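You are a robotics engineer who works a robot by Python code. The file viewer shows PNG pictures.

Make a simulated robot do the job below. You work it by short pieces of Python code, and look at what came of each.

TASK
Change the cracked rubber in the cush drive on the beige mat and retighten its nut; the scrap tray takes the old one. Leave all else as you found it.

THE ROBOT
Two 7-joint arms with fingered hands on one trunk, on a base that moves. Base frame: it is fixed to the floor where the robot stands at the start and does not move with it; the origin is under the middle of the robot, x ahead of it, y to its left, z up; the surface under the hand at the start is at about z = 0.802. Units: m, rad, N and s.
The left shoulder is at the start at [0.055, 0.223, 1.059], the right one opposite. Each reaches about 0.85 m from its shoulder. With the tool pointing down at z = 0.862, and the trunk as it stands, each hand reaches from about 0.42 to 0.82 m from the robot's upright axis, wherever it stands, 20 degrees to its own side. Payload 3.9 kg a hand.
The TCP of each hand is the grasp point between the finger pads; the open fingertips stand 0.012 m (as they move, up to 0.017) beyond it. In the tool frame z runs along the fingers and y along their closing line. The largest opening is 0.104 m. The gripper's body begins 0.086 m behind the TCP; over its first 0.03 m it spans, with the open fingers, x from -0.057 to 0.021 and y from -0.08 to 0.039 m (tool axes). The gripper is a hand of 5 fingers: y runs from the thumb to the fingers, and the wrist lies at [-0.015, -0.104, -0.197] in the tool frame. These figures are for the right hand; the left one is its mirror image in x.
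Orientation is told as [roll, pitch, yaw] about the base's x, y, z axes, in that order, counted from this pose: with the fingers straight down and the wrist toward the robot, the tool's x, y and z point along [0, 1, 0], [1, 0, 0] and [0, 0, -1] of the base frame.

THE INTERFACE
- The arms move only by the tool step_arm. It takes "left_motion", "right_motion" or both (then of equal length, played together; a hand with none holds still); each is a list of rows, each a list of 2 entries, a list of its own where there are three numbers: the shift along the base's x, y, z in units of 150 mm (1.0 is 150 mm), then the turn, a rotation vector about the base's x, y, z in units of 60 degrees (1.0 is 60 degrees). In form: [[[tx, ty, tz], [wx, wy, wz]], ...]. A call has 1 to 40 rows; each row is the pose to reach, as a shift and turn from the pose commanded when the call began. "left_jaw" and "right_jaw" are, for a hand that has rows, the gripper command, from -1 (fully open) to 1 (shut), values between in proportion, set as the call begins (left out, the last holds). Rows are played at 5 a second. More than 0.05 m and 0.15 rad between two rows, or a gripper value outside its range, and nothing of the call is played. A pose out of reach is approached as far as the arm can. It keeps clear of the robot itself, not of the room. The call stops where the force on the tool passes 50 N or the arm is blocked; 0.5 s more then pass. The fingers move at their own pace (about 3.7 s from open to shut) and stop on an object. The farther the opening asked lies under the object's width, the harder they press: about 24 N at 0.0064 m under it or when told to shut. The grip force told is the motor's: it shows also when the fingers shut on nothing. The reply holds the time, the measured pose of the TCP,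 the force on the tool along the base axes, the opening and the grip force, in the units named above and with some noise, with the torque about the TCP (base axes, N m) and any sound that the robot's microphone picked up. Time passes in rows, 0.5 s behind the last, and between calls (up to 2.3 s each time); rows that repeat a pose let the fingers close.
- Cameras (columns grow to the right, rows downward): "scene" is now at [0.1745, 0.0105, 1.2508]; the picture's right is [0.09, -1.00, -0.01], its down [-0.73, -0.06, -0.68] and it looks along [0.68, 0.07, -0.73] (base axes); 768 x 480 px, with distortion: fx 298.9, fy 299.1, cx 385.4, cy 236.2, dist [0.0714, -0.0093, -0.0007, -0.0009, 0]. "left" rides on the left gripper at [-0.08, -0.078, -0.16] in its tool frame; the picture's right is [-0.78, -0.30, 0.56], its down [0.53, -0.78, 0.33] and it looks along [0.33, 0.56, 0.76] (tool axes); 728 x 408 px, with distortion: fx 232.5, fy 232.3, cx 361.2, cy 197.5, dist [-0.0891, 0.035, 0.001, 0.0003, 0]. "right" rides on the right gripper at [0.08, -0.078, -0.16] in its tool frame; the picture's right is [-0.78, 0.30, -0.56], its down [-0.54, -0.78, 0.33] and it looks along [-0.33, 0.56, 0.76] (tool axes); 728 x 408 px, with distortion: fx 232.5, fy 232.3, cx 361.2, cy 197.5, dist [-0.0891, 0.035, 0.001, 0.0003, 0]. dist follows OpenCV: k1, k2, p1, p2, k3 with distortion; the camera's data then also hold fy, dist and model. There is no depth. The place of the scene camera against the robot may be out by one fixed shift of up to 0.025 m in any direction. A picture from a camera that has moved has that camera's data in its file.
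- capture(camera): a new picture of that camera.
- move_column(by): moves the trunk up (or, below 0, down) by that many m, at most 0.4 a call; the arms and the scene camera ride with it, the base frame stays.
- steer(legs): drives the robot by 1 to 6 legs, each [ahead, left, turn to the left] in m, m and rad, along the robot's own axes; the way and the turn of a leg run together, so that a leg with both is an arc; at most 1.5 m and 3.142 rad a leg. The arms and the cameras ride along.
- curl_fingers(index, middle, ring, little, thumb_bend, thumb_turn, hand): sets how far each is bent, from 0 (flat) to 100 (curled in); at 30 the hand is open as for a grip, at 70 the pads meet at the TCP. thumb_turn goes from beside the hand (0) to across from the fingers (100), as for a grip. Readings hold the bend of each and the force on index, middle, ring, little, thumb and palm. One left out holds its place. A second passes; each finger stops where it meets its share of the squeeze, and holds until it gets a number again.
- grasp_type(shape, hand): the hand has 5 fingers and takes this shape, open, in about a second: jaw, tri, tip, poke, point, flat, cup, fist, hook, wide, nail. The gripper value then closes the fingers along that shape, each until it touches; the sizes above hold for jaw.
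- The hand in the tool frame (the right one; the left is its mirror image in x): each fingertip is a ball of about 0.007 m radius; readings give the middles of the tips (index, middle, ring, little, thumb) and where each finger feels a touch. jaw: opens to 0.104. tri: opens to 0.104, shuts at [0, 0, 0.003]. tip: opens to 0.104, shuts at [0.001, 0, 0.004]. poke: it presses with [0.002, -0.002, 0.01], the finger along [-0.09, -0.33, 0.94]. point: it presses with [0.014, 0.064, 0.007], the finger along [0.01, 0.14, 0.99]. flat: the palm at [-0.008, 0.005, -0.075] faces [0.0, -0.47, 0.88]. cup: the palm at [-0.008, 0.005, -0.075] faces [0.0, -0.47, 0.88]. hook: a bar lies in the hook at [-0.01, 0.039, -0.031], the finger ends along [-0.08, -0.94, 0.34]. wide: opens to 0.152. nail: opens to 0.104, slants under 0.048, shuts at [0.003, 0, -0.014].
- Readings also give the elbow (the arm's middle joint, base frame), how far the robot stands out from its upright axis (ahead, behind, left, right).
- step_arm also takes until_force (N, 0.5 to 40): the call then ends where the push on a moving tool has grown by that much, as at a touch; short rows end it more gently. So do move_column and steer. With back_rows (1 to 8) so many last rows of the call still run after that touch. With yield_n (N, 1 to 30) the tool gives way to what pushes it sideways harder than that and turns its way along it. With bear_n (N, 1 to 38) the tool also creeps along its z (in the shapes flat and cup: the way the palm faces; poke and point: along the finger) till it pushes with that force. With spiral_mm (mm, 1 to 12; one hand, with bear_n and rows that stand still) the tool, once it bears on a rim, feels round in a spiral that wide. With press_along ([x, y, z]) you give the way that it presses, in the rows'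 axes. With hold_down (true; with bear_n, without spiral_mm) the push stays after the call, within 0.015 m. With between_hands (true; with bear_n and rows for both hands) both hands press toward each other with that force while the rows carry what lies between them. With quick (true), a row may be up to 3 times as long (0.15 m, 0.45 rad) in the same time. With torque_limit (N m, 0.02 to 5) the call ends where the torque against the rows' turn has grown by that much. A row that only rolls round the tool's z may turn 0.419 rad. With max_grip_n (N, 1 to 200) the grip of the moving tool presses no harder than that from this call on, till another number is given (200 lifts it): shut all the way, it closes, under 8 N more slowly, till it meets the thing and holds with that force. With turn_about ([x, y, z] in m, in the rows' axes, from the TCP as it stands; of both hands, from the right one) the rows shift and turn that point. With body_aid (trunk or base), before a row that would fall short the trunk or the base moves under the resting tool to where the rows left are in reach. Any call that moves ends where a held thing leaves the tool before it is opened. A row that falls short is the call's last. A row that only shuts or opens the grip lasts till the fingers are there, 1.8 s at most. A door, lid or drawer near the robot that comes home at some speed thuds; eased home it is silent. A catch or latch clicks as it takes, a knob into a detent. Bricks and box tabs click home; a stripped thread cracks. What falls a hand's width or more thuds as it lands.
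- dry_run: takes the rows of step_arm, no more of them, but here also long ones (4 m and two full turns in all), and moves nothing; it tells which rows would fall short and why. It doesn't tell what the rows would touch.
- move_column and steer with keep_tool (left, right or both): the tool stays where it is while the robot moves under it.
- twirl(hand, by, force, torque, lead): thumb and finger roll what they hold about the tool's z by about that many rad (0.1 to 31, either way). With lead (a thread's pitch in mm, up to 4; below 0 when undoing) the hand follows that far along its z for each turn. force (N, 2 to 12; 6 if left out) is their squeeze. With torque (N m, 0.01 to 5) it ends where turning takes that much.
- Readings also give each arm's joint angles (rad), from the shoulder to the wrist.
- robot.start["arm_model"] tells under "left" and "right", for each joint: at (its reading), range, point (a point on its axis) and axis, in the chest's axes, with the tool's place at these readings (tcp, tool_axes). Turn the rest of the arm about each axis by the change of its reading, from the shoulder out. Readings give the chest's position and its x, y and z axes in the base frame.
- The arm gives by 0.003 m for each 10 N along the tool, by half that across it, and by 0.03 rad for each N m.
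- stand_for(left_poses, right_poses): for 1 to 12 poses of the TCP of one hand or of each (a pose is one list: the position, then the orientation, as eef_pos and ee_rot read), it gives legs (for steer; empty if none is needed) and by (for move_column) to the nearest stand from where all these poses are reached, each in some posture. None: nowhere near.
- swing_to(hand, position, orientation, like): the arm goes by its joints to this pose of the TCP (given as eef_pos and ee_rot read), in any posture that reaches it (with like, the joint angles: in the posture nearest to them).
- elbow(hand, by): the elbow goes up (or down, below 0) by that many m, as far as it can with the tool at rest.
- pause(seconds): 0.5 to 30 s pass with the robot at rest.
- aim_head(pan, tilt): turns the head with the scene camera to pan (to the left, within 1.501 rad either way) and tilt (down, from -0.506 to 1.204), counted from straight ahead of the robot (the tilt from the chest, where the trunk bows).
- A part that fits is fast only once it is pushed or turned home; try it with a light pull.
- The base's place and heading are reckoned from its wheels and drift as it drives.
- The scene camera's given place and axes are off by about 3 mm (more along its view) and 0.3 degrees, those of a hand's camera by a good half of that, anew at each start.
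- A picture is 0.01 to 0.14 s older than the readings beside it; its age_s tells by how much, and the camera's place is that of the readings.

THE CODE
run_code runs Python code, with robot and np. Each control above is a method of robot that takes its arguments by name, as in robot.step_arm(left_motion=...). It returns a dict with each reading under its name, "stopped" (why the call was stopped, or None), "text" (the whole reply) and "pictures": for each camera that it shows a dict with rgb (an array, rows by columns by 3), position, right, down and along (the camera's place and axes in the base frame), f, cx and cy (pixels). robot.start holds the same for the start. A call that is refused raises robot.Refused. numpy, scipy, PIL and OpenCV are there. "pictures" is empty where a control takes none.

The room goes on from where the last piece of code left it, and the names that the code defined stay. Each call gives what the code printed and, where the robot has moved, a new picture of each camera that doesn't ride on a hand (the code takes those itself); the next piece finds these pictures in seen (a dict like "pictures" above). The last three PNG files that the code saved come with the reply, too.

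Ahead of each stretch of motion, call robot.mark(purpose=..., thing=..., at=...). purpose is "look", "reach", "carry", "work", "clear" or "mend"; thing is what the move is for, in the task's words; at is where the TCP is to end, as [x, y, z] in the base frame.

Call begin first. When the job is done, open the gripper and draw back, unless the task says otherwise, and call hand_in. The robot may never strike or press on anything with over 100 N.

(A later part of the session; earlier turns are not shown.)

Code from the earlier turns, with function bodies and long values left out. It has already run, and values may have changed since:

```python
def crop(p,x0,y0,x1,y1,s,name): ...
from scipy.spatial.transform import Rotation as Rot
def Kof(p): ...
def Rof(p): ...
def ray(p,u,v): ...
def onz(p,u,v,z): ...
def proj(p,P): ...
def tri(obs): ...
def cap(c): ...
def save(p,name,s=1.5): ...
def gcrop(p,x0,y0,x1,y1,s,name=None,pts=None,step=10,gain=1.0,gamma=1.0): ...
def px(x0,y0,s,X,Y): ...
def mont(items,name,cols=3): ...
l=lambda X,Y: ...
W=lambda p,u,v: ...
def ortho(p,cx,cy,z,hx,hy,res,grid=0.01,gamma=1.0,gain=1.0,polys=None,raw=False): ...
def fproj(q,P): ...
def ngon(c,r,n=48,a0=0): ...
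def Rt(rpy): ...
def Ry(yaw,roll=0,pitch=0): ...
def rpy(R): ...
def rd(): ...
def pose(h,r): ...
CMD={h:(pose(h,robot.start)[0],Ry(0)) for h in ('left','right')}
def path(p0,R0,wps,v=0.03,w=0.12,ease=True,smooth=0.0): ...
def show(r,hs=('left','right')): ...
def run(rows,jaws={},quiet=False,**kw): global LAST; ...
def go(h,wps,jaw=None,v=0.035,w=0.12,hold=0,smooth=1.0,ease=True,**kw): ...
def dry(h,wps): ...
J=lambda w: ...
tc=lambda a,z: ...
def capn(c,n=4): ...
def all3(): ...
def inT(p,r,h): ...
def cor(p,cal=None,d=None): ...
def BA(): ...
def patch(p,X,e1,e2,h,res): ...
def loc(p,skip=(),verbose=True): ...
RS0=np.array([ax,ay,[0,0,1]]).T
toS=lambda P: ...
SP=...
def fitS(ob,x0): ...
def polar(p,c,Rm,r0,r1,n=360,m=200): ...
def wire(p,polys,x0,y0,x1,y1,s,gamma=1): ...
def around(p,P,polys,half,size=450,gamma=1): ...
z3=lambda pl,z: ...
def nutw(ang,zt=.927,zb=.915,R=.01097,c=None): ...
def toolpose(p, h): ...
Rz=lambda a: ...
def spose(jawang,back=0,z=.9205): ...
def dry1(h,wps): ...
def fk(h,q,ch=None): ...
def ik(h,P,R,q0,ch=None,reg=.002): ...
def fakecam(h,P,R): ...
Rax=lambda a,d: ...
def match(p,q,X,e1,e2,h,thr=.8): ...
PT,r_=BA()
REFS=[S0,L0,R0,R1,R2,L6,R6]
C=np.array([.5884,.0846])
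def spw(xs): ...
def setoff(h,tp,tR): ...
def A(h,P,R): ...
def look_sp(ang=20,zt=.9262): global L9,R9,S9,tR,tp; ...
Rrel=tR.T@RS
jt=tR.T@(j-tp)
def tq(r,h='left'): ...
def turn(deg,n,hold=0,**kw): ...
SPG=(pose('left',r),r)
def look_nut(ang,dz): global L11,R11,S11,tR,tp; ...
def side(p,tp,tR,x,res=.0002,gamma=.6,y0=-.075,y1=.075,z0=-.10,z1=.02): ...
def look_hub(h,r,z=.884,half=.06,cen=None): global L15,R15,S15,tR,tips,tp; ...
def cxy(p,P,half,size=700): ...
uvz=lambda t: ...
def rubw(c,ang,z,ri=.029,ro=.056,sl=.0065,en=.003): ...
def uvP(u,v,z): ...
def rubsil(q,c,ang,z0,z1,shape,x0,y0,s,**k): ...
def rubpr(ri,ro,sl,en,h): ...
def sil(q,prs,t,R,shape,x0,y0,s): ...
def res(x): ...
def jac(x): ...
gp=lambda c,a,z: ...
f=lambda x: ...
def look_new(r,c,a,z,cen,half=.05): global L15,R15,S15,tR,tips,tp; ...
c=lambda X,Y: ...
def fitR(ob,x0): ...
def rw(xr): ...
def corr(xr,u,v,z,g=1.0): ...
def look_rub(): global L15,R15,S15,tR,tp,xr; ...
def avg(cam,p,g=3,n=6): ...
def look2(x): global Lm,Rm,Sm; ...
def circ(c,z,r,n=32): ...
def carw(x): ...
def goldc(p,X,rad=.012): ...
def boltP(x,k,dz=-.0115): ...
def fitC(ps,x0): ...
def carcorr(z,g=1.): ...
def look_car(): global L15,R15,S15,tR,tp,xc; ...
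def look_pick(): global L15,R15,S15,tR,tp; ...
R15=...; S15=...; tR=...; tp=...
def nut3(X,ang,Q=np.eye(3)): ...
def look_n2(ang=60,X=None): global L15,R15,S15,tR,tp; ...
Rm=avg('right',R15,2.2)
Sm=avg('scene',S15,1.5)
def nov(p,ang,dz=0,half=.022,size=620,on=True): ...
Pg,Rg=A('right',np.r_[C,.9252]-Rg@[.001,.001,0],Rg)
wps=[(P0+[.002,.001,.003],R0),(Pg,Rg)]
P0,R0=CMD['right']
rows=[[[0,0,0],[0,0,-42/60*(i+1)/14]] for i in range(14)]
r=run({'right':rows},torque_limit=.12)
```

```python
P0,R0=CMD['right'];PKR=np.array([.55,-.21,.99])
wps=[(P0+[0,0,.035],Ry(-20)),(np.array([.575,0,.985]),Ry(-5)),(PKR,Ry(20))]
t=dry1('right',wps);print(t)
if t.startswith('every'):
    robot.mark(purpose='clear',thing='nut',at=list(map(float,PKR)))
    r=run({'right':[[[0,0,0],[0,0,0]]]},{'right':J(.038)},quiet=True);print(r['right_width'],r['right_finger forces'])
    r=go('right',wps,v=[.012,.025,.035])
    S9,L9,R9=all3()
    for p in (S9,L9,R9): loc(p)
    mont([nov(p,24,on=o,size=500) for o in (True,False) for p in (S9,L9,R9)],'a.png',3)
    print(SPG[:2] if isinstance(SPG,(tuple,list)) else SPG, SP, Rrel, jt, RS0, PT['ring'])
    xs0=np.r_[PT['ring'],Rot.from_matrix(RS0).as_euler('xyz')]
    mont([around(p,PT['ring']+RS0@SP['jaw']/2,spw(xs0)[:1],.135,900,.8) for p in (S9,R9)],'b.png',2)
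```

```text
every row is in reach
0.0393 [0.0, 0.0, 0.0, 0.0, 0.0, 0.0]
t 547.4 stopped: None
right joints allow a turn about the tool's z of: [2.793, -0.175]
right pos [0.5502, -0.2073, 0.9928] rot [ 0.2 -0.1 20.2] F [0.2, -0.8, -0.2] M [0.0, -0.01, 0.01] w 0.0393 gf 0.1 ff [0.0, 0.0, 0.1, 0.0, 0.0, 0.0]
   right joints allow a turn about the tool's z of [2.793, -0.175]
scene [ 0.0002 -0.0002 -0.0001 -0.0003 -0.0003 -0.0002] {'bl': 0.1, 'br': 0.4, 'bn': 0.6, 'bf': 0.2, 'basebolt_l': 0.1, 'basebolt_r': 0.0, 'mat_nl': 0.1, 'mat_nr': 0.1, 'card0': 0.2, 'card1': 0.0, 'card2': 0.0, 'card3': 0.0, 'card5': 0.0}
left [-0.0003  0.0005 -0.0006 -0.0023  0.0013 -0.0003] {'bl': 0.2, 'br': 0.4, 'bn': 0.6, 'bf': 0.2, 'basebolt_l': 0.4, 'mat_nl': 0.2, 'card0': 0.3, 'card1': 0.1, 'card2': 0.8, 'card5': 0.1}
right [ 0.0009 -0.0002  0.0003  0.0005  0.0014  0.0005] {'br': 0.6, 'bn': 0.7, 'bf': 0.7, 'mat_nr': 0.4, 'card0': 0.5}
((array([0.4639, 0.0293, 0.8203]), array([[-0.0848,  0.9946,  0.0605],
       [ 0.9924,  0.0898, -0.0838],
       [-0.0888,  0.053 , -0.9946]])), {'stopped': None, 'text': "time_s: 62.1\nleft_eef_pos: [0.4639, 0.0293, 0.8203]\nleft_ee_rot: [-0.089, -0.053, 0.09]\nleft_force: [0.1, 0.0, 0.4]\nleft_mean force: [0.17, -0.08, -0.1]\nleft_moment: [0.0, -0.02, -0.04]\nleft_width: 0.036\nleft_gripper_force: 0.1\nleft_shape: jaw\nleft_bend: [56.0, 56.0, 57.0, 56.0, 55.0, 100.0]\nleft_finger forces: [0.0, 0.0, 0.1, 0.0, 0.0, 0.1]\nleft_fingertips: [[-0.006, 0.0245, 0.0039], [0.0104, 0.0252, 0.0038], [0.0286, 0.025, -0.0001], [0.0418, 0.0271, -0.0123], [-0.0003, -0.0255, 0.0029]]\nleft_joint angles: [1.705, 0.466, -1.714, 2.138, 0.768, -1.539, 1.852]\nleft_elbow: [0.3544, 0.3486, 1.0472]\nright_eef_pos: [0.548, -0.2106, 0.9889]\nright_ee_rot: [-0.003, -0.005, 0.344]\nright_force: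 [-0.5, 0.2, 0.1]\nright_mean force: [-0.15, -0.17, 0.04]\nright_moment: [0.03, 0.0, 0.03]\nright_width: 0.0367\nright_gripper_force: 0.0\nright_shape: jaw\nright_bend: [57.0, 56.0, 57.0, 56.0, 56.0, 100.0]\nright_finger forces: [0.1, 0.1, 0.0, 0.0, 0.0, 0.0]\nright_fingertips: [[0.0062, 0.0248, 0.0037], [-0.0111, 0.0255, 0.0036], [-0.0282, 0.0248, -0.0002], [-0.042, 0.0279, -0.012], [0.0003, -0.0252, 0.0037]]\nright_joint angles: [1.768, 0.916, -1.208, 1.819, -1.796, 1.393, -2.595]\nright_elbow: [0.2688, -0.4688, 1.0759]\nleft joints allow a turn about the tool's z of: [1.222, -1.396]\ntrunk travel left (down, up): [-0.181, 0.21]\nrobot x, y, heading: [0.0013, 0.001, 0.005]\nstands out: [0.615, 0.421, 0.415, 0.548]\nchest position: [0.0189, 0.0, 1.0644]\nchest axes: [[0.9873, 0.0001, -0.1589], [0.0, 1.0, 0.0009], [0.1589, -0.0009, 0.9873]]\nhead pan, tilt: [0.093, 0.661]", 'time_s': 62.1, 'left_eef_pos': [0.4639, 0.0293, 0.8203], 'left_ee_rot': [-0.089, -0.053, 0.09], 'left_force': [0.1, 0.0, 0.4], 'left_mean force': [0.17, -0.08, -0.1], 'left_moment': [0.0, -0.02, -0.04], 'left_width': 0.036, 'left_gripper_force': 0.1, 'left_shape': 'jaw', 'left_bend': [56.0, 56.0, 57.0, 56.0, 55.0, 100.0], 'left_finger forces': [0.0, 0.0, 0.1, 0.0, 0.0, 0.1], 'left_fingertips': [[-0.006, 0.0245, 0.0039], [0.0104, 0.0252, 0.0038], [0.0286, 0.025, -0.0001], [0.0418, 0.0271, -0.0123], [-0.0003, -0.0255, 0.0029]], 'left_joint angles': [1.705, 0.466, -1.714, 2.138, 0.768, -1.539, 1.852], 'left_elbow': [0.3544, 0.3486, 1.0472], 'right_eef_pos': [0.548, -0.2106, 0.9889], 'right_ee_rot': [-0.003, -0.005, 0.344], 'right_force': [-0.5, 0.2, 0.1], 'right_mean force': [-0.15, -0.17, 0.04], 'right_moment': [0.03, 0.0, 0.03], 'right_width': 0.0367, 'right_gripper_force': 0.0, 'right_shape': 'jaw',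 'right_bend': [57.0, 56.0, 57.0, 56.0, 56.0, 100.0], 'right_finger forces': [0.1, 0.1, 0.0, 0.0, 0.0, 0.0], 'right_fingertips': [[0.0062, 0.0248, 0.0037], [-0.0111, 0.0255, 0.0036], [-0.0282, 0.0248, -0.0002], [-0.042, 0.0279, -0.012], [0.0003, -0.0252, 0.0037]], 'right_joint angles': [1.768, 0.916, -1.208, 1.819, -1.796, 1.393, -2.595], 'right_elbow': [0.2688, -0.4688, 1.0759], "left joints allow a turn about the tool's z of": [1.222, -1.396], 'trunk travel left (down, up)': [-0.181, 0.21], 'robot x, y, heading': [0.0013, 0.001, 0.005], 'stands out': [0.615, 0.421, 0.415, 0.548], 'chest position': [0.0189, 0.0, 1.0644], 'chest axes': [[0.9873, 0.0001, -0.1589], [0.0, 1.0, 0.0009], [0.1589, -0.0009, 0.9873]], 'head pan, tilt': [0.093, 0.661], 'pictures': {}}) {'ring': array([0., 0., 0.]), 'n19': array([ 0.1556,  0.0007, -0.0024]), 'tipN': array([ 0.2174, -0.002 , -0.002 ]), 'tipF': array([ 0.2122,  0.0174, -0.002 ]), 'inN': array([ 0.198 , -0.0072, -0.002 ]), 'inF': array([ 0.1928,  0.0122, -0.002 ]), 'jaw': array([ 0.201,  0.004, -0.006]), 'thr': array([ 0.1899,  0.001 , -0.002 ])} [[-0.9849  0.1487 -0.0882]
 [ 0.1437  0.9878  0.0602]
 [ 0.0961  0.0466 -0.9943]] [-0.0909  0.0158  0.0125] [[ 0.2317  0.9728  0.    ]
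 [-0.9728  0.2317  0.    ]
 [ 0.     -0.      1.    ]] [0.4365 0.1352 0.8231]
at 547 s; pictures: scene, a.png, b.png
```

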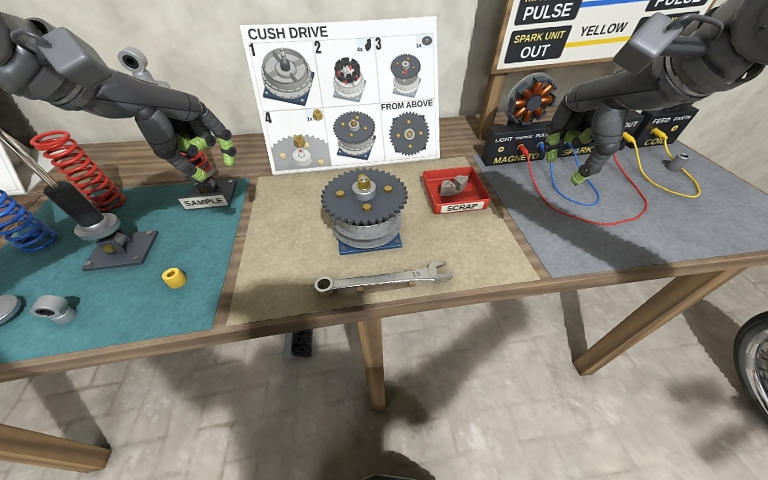

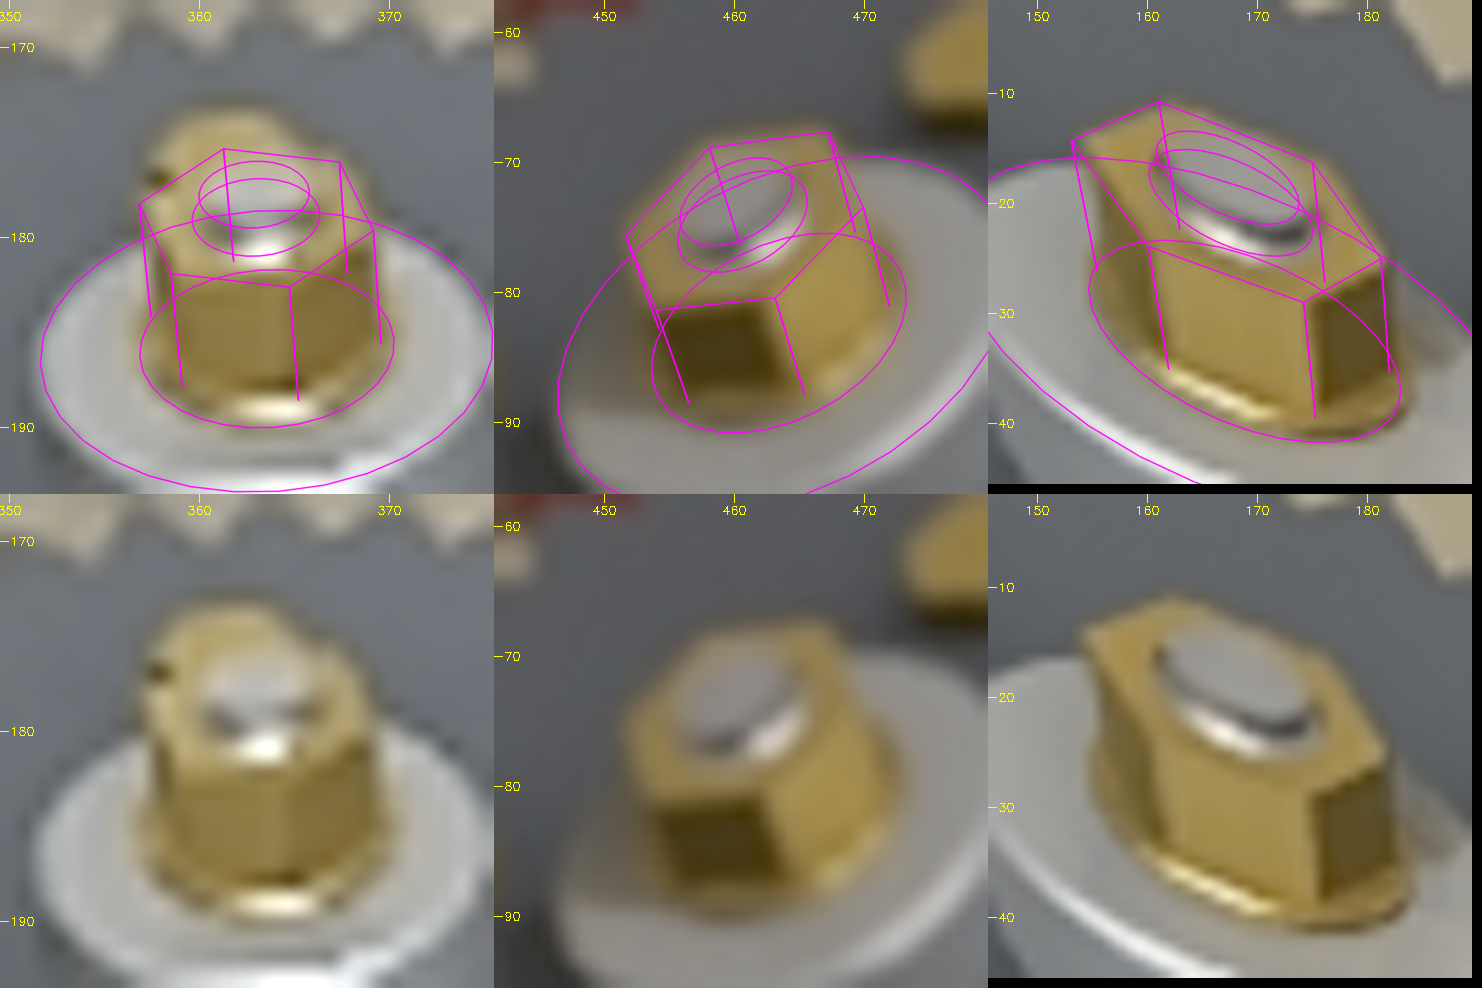

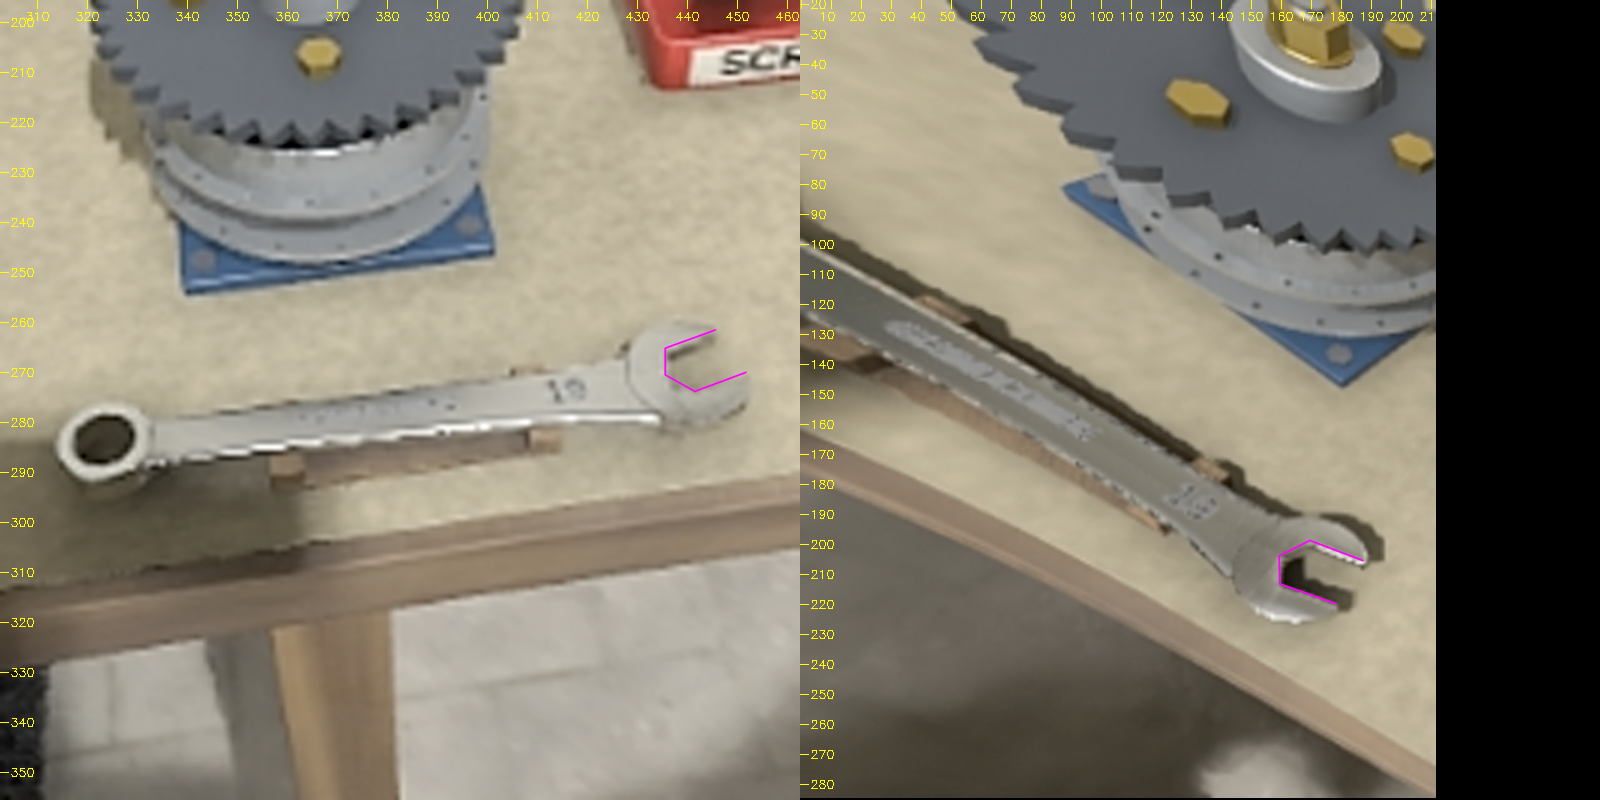

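```python
Rb=RS0@Rrel.T;Pb=PT['ring']+RS0@SP['jaw']-Rb@jt;print(Pb,np.degrees(rpy(Rb)))
Pg,Rg=SPG[0]
wps=[(np.array([.455,.10,.945]),Ry(0,-3,-2)),(Pg+[-.011,-.003,.06],Rg),(Pg+[-.008,-.002,.032],Rg),(Pg+[-.001,0,.016],Rg)]
t=dry1('left',wps);print(t)
if t.startswith('every'):
    robot.mark(purpose='reach',thing='spanner',at=list(map(float,Pg)))
    r=robot.grasp_type(shape='jaw',hand='left')
    r=go('left',wps,jaw=J(.036),v=[.03,.02,.01,.006],max_grip_n=12)
    S9,L9,R9=all3()
    for p in (S9,L9,R9): loc(p)
    tp,tR=toolpose(L9,'left');print(tp,np.degrees(rpy(tR)),CMD['left'][0])
    print([(RS0.T@(tp+tR@np.array(f)-PT['ring'])).round(4) for f in r['left_fingertips']])
    mont([around(p,PT['ring']+RS0@SP['jaw']*.62,spw(xs0)[:1],.1,900,.8) for p in (L9,R9)],'b.png',2)
```

```text
[0.4628 0.0305 0.8206] [-5.0701 -3.4522  5.1225]
every row is in reach
t 554.2 stopped: None
left joints allow a turn about the tool's z of: [1.047, -1.396]
left pos [0.4626, 0.0294, 0.8377] rot [-5.3 -3.1  5.1] F [1.1, 0.3, -1.4] M [-0.01, -0.01, -0.01] w 0.0365 gf 0.1 ff [0.1, 0.0, 0.0, 0.1, 0.1, 0.1]
   left joints allow a turn about the tool's z of [1.047, -1.396]
scene [ 0.0003 -0.0003 -0.0001 -0.0004 -0.0002 -0.0002] {'bl': 0.2, 'br': 0.4, 'bn': 0.5, 'bf': 0.0, 'mat_nl': 0.1, 'mat_nr': 0.1, 'card0': 0.1, 'card1': 0.1, 'card2': 0.0, 'card3': 0.1, 'card5': 0.1}
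left [-0.0004 -0.0009 -0.0002 -0.0004 -0.0005 -0.0012] {'bl': 0.3, 'br': 0.3, 'bn': 0.7, 'card1': 0.4, 'card2': 0.3, 'card5': 0.2}
right [ 0.0007 -0.0003  0.0014  0.0003  0.002   0.0009] {'br': 0.6, 'bn': 0.7, 'bf': 0.7, 'mat_nr': 0.2, 'card0': 0.4}
[0.4629 0.029  0.838 ] [-5.4436 -3.1155  5.2377] [0.4629 0.0293 0.8363]
[array([0.119 , 0.0243, 0.0123]), array([0.102 , 0.0273, 0.0114]), array([0.0868, 0.0302, 0.0141]), array([0.0703, 0.0355, 0.0237]), array([ 0.1056, -0.0244,  0.01  ])]
at 554 s; pictures: scene, b.png
```

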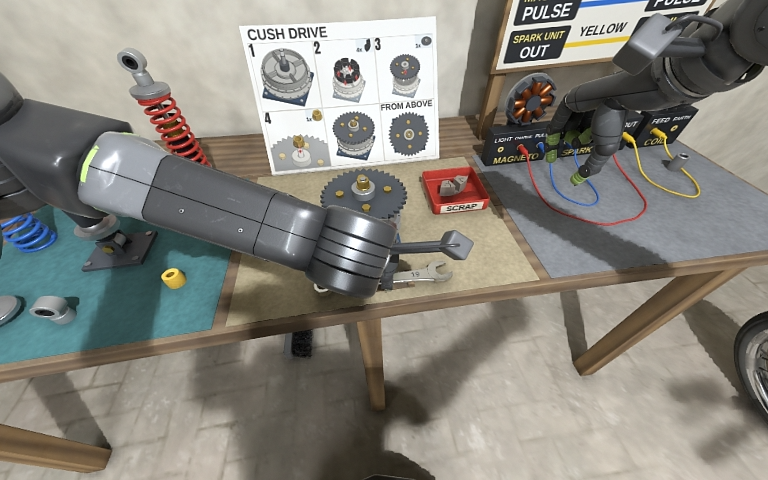

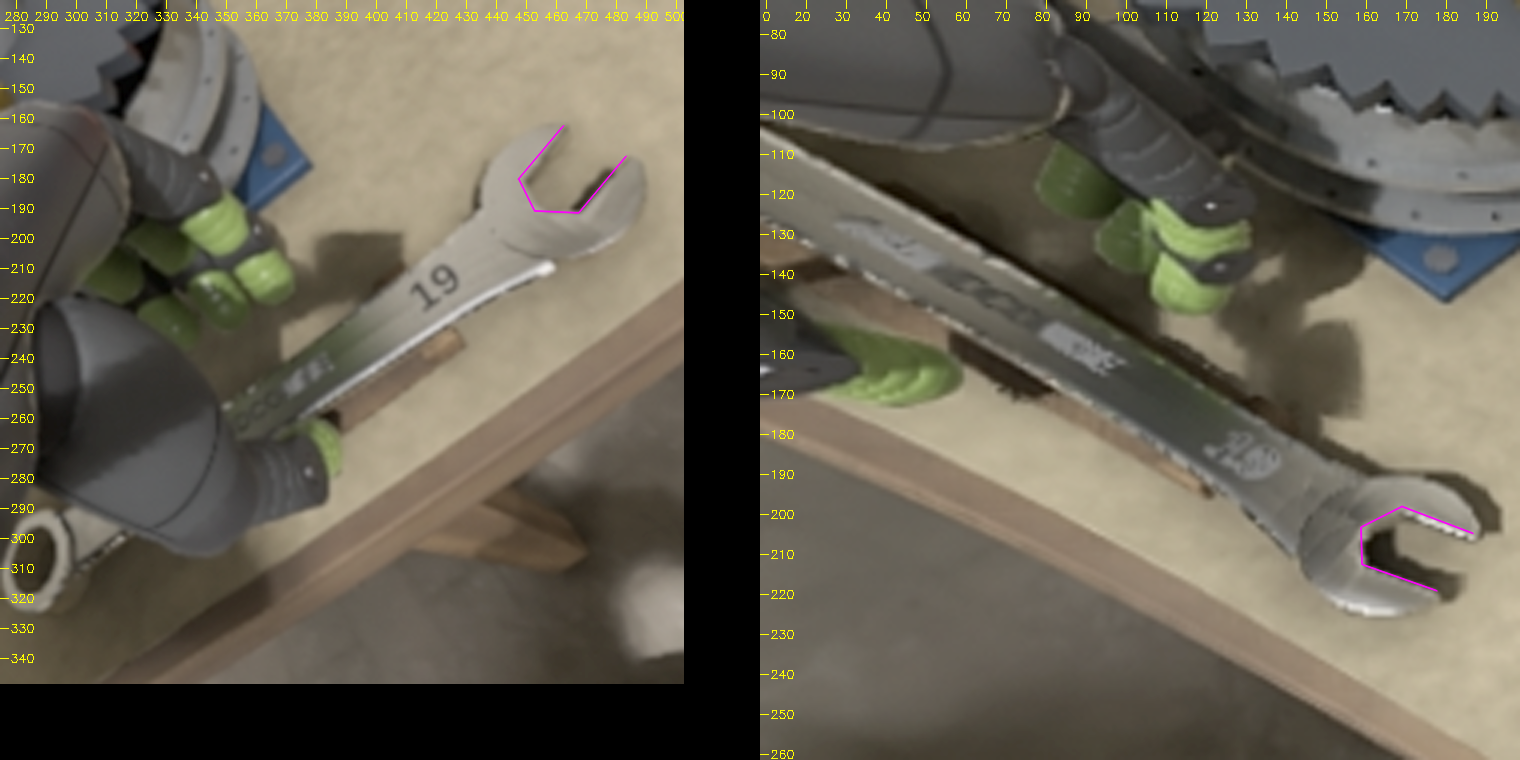

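```python
r=go('left',[(np.array([.4630,.0298,.8195]),Rg)],v=.005,hold=1)
S9,L9,R9=all3()
for p in (S9,L9,R9): loc(p,verbose=False)
tp,tR=toolpose(L9,'left');print(tp,np.degrees(rpy(tR)),CMD['left'][0])
print([(RS0.T@(tp+tR@np.array(f)-PT['ring'])).round(4) for f in r['left_fingertips']])
if abs(tp[2]-.8204)<.0011 and max(r['left_finger forces'])<1:
    r=run({'left':[[[0,0,0],[0,0,0]]]},{'left':1},max_grip_n=12)
    S9,L9,R9=all3()
    for p in (S9,L9,R9): loc(p,verbose=False)
    tp,tR=toolpose(L9,'left');print(tp,np.degrees(rpy(tR)),r['left_fingertips'])
mont([around(p,PT['ring']+RS0@SP['jaw']*.62,spw(xs0)[:1],.1,900,.8) for p in (L9,R9)],'b.png',2)
```

```text
t 555.7 stopped: None
left joints allow a turn about the tool's z of: [1.222, -1.396]
left pos [0.4615, 0.0299, 0.8203] rot [-5.3 -3.1  5.1] F [-0.3, -0.4, 0.2] M [-0.03, 0.0, 0.02] w 0.0365 gf 0.1 ff [0.1, 0.0, 0.0, 0.0, 0.0, 0.0]
   left joints allow a turn about the tool's z of [1.222, -1.396]
[0.4615 0.0298 0.8216] [-5.3924 -3.1909  5.0446] [0.463  0.0298 0.8195]
[array([ 0.118 ,  0.0231, -0.004 ]), array([ 0.101 ,  0.0261, -0.0049]), array([ 0.0858,  0.029 , -0.0022]), array([0.0693, 0.0343, 0.0074]), array([ 0.1044, -0.0256, -0.0064])]
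at 556 s; pictures: scene, b.png
```

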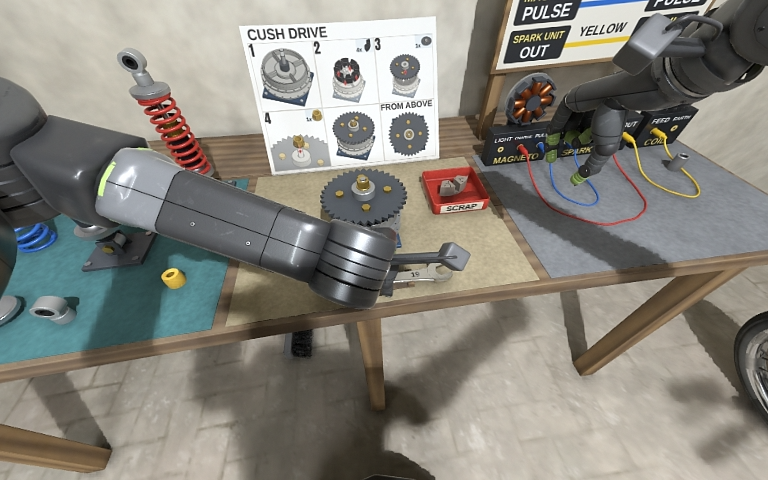

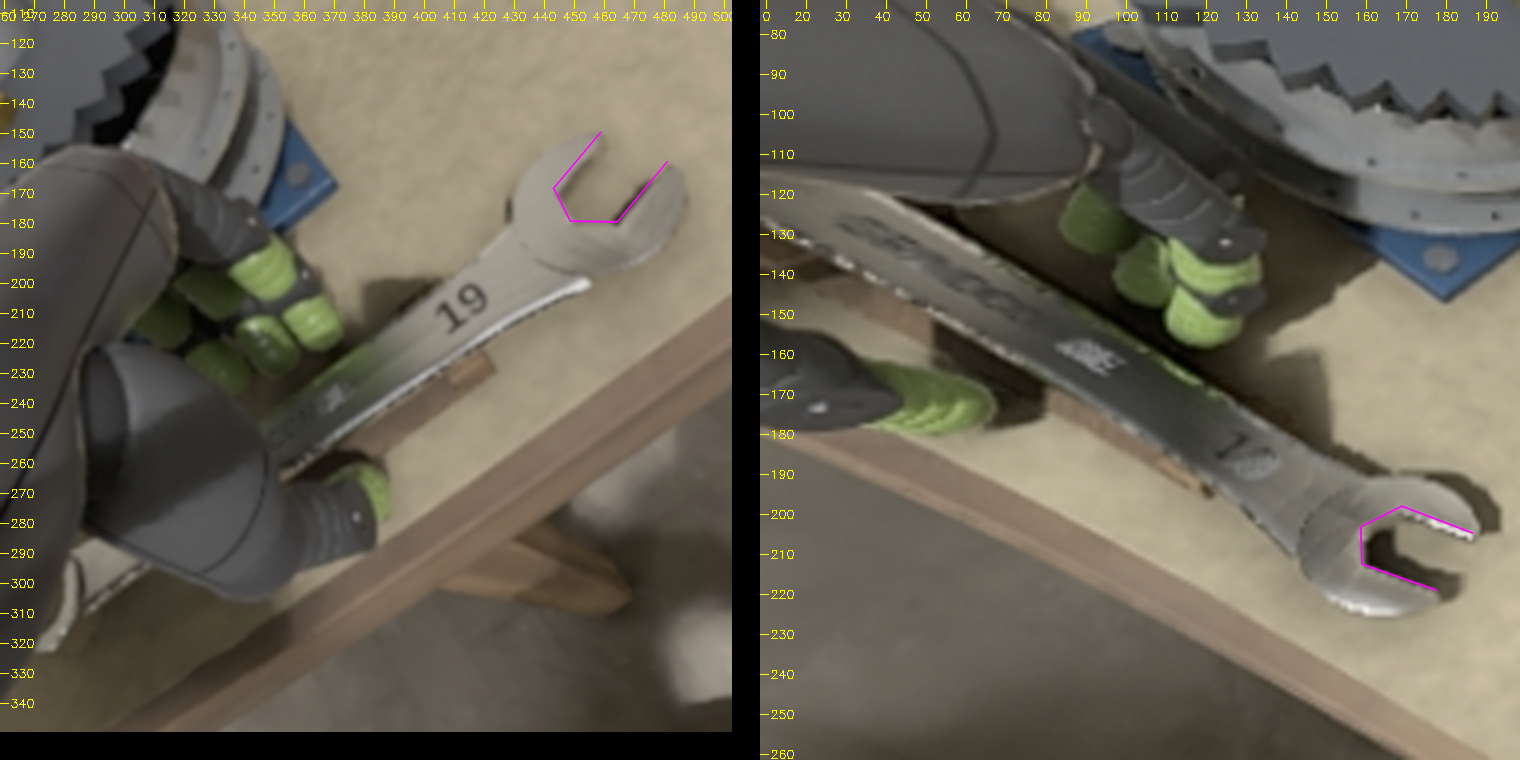

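```python
r=run({'left':[[[0,0,0],[0,0,0]]]},{'left':1},max_grip_n=12)
S9,L9,R9=all3()
for p in (S9,L9,R9): loc(p,verbose=False)
tp,tR=toolpose(L9,'left');print(tp,np.degrees(rpy(tR)),r['left_fingertips'])
mont([around(p,PT['ring']+RS0@SP['jaw']*.62,spw(xs0)[:1],.1,900,.8) for p in (L9,R9)],'b.png',2)
```

```text
t 557.4 stopped: None
left joints allow a turn about the tool's z of: [1.222, -1.396]
left pos [0.4615, 0.0301, 0.8202] rot [-5.3 -3.1  5.1] F [-0.1, 0.2, 1.2] M [-0.04, 0.03, -0.03] w 0.0148 gf 12.1 ff [6.3, 3.2, 1.8, 0.1, 11.0, 0.0]
   left_mean force [0.22, 0.03, 0.18]
   left_touch [[-0.0064, 0.0098, 0.0038], [0.0107, 0.0068, 0.0035], [0.0274, 0.0047, 0.0001], None, [-0.0004, -0.0113, 0.0035]]
   left joints allow a turn about the tool's z of [1.222, -1.396]
[0.4611 0.03   0.8211] [-5.3902 -3.1572  5.0198] [[-0.0065, 0.015, 0.0036], [0.0108, 0.0129, 0.0043], [0.0278, 0.0099, 0.0005], [0.0424, 0.0107, -0.0118], [-0.0015, -0.0159, 0.0033]]
at 557 s; pictures: scene, b.png
```

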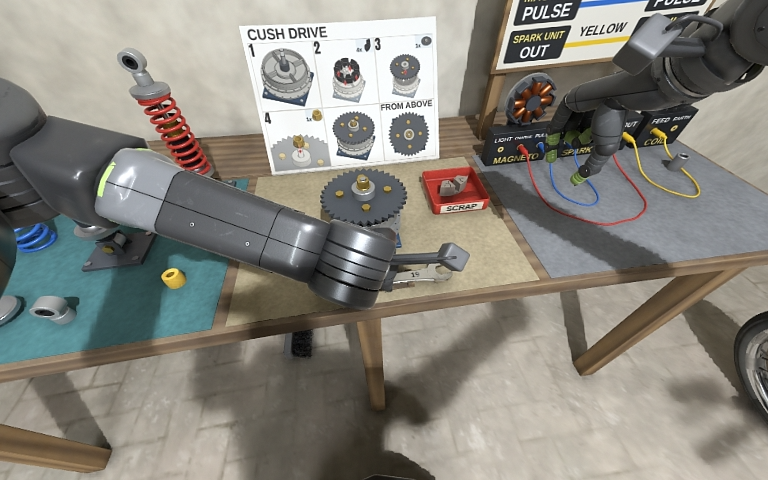

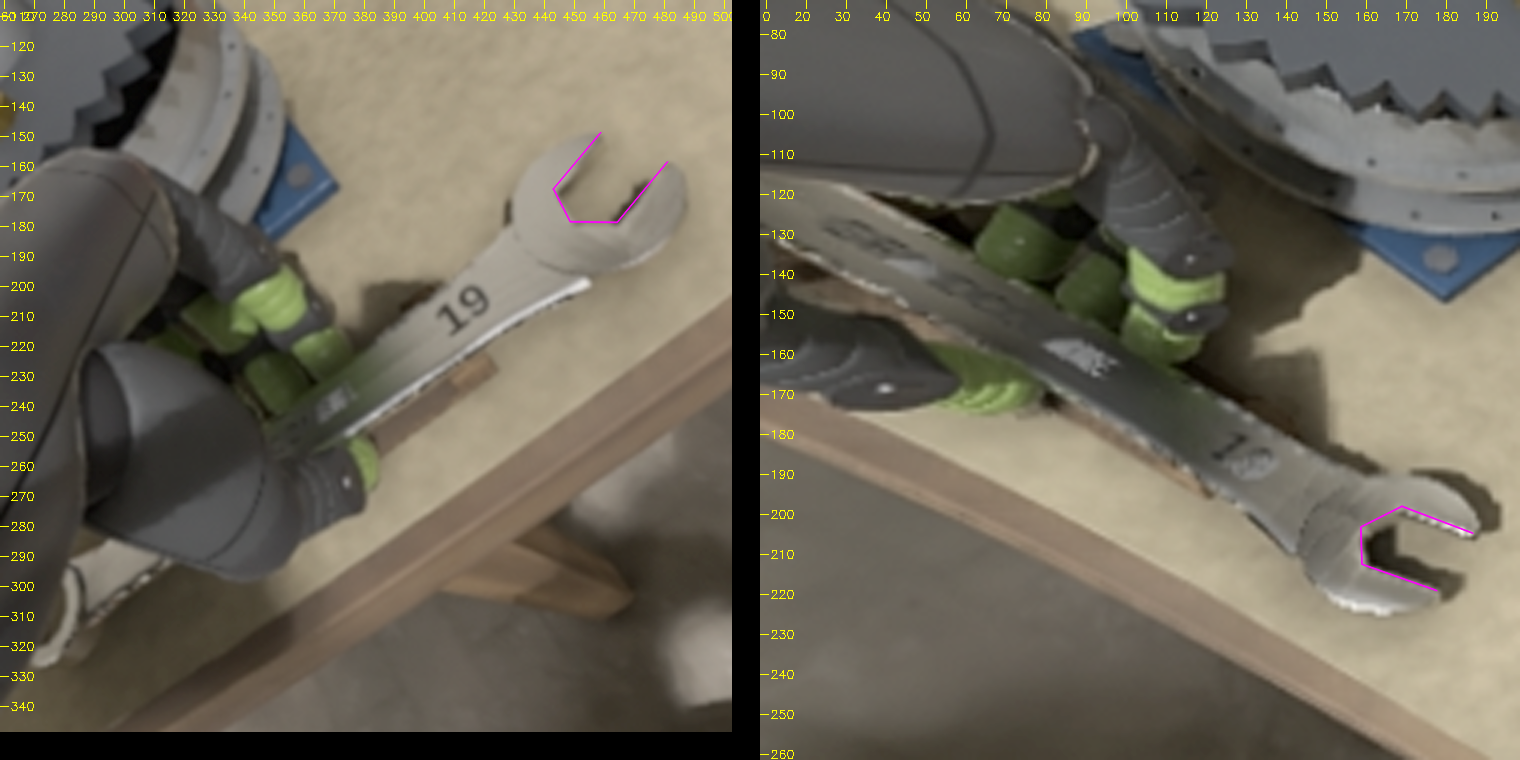

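```python
Rrel=tR.T@RS0;jt=tR.T@(PT['ring']+RS0@SP['jaw']-tp);print(jt)
GRASP2=(CMD['left'],tp.copy(),tR.copy())
P0,R0=CMD['left'];JA=-36.5
Ph,Rh=spose(JA,.036,.924);print(Ph,np.degrees(rpy(Rh)))
wps=[(P0+[0,0,.014],R0),(P0+[-.008,-.002,.032],R0),(P0+[-.011,-.003,.07],R0),(P0+[0,.02,.125],Rz(4)@R0),(Ph+[-.008,-.015,.018],Rh),(Ph,Rh)]
t=dry1('left',wps+[spose(JA,0,.921),spose(JA-25,0,.921)]);print(t)
if t.startswith('every'):
    robot.mark(purpose='carry',thing='spanner to the nut',at=list(map(float,Ph)))
    r=go('left',wps,jaw=1,v=[.004,.009,.016,.022,.025,.008],max_grip_n=200)
    look_sp(23.5);print(r['left_fingertips'])
```

```text
[-0.0905  0.0177  0.0135]
[0.4981 0.1761 0.928 ] [-5.3902 -3.1572 30.1198]
every row is in reach
t 562.7 stopped: None
left joints allow a turn about the tool's z of: [4.363, -1.396]
left pos [0.496, 0.1771, 0.9299] rot [-5.6 -2.9 30.1] F [-0.3, 0.9, -2.3] M [0.0, 0.02, 0.01] w 0.0108 gf 23.6 ff [12.3, 7.9, 3.4, 0.1, 23.6, 0.2]
   left_touch [[-0.006, 0.009, 0.0041], [0.0103, 0.0087, 0.0041], [0.0268, 0.0057, 0.0008], None, [0.0028, -0.0105, 0.0024]]
   left joints allow a turn about the tool's z of [4.363, -1.396]
jaw [0.5587 0.1069 0.9247] rel [-0.036  -0.0093  0.0043] [ -0.2423  -0.2854 -51.3511]
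[[-0.0056, 0.0143, 0.0038], [0.01, 0.0135, 0.0043], [0.0282, 0.0115, -0.0002], [0.0423, 0.0088, -0.0124], [0.0012, -0.0162, 0.0037]]
at 563 s; pictures: scene, a.png
```

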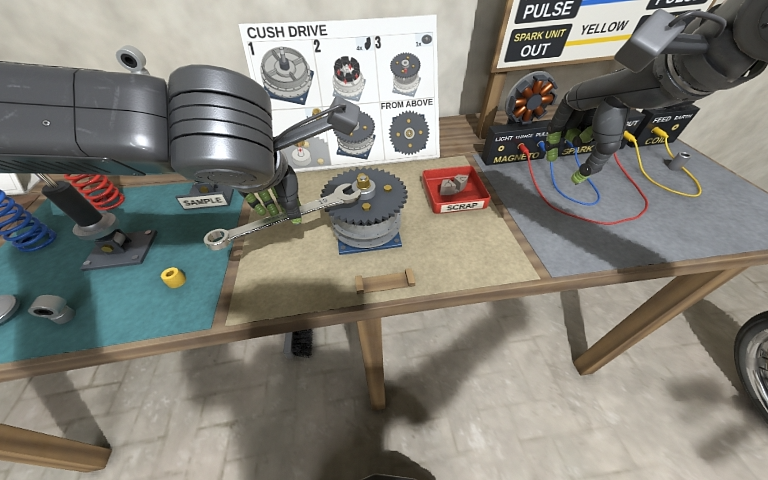

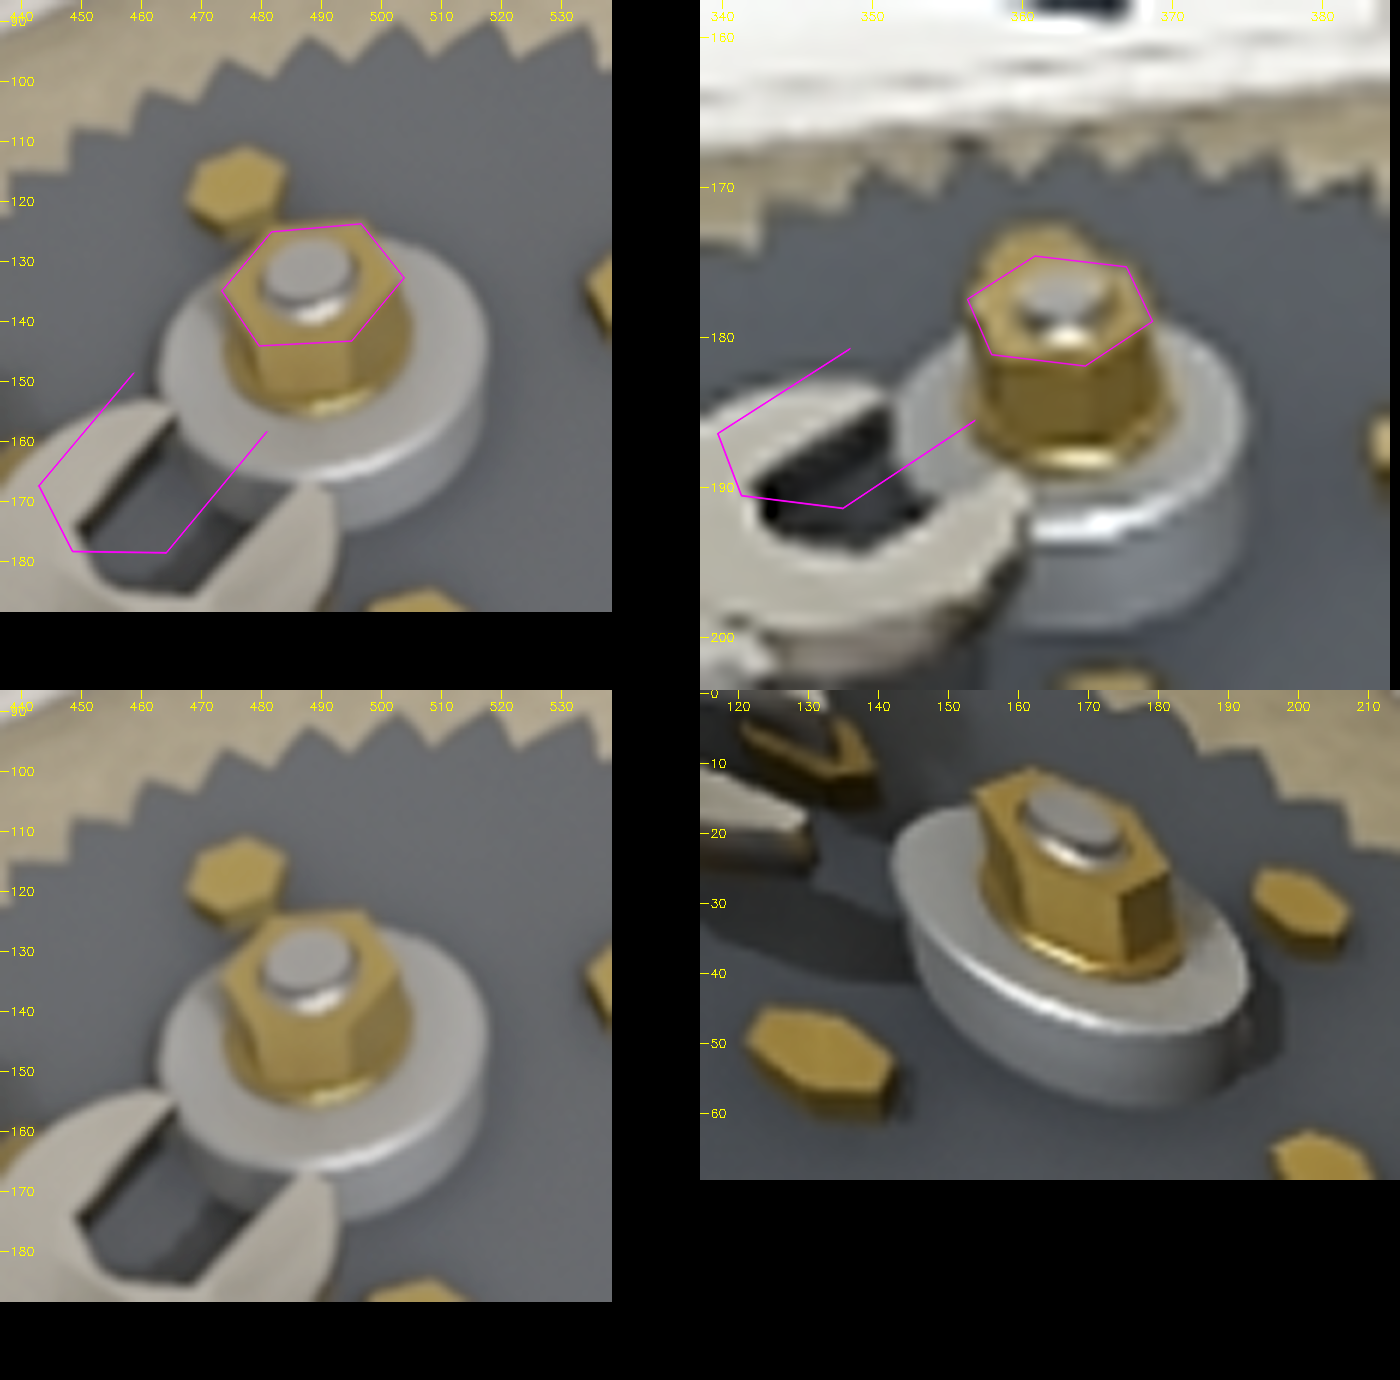

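```python
mont([wire(L9,[],400,140,510,230,8,.8),wire(S9,[],195,220,245,260,16,.8),wire(L9,[],220,260,330,350,8,.8),wire(S9,[],310,175,370,215,14,.8)],'a.png',2)
```

```text
at 563 s; pictures: a.png
```

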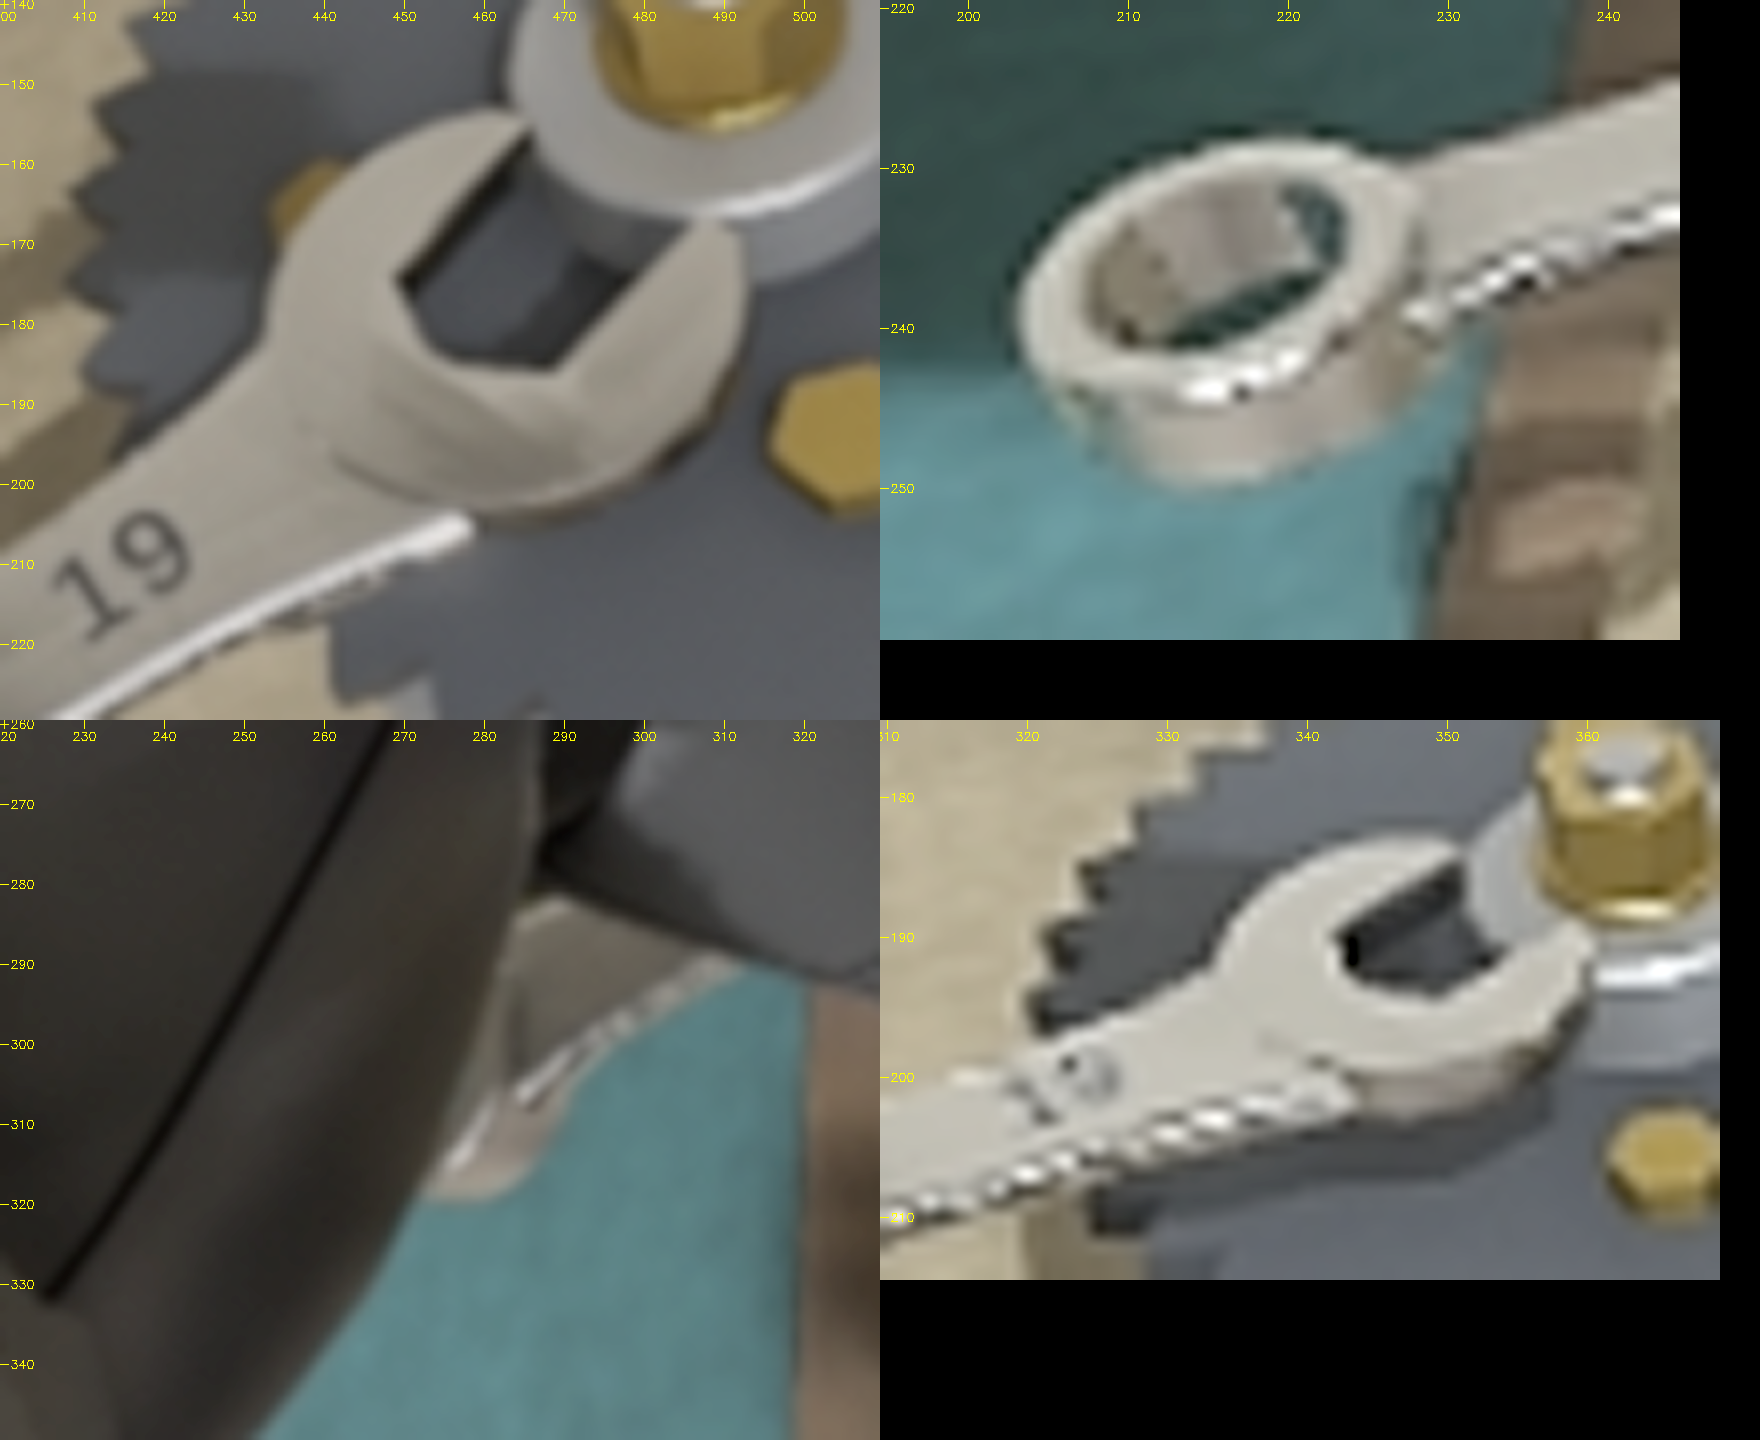

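```python
RS=tR@Rrel;j=tp+tR@jt;x0=np.r_[j-RS@SP['jaw'],Rot.from_matrix(RS).as_euler('xyz')]
ob=[('tipF',L9,(465,155)),('tipN',L9,(486.8,166)),('inF',L9,(448.5,174)),('inN',L9,(469,186)),('n19',L9,(415,211)),('ring',S9,(215.2,236)),('tipF',S9,(351.3,184)),('inF',S9,(341.8,190)),('inN',S9,(349.7,194.5)),('n19',S9,(322.7,200.3)),('tipN',R9,(130.3,17.3))]
x=fitS(ob,x0)
RS=Rot.from_euler('xyz',x[3:]).as_matrix();Rrel=tR.T@RS;jt=tR.T@(x[:3]+RS@SP['jaw']-tp);print(jt)
look_sp(23.5)
```

```text
[0.4304 0.2622 0.9351] [ -2.0205   1.8308 -53.3829] [-0.2  0.6  0.2  0.3 -0.5 -0.4  0.1 -0.2  0.8 -0.5  0.6 -0.3 -0.7  0.2 -0.4 -0.6 -0.2 -0.1  0.5  0.2 -0.6  0.1]
[-0.0906  0.0111  0.0153]
jaw [0.5532 0.1034 0.9226] rel [-0.0361 -0.0171  0.0003] [ -2.0212   1.8306 -53.3822]
at 563 s; pictures: a.png
```

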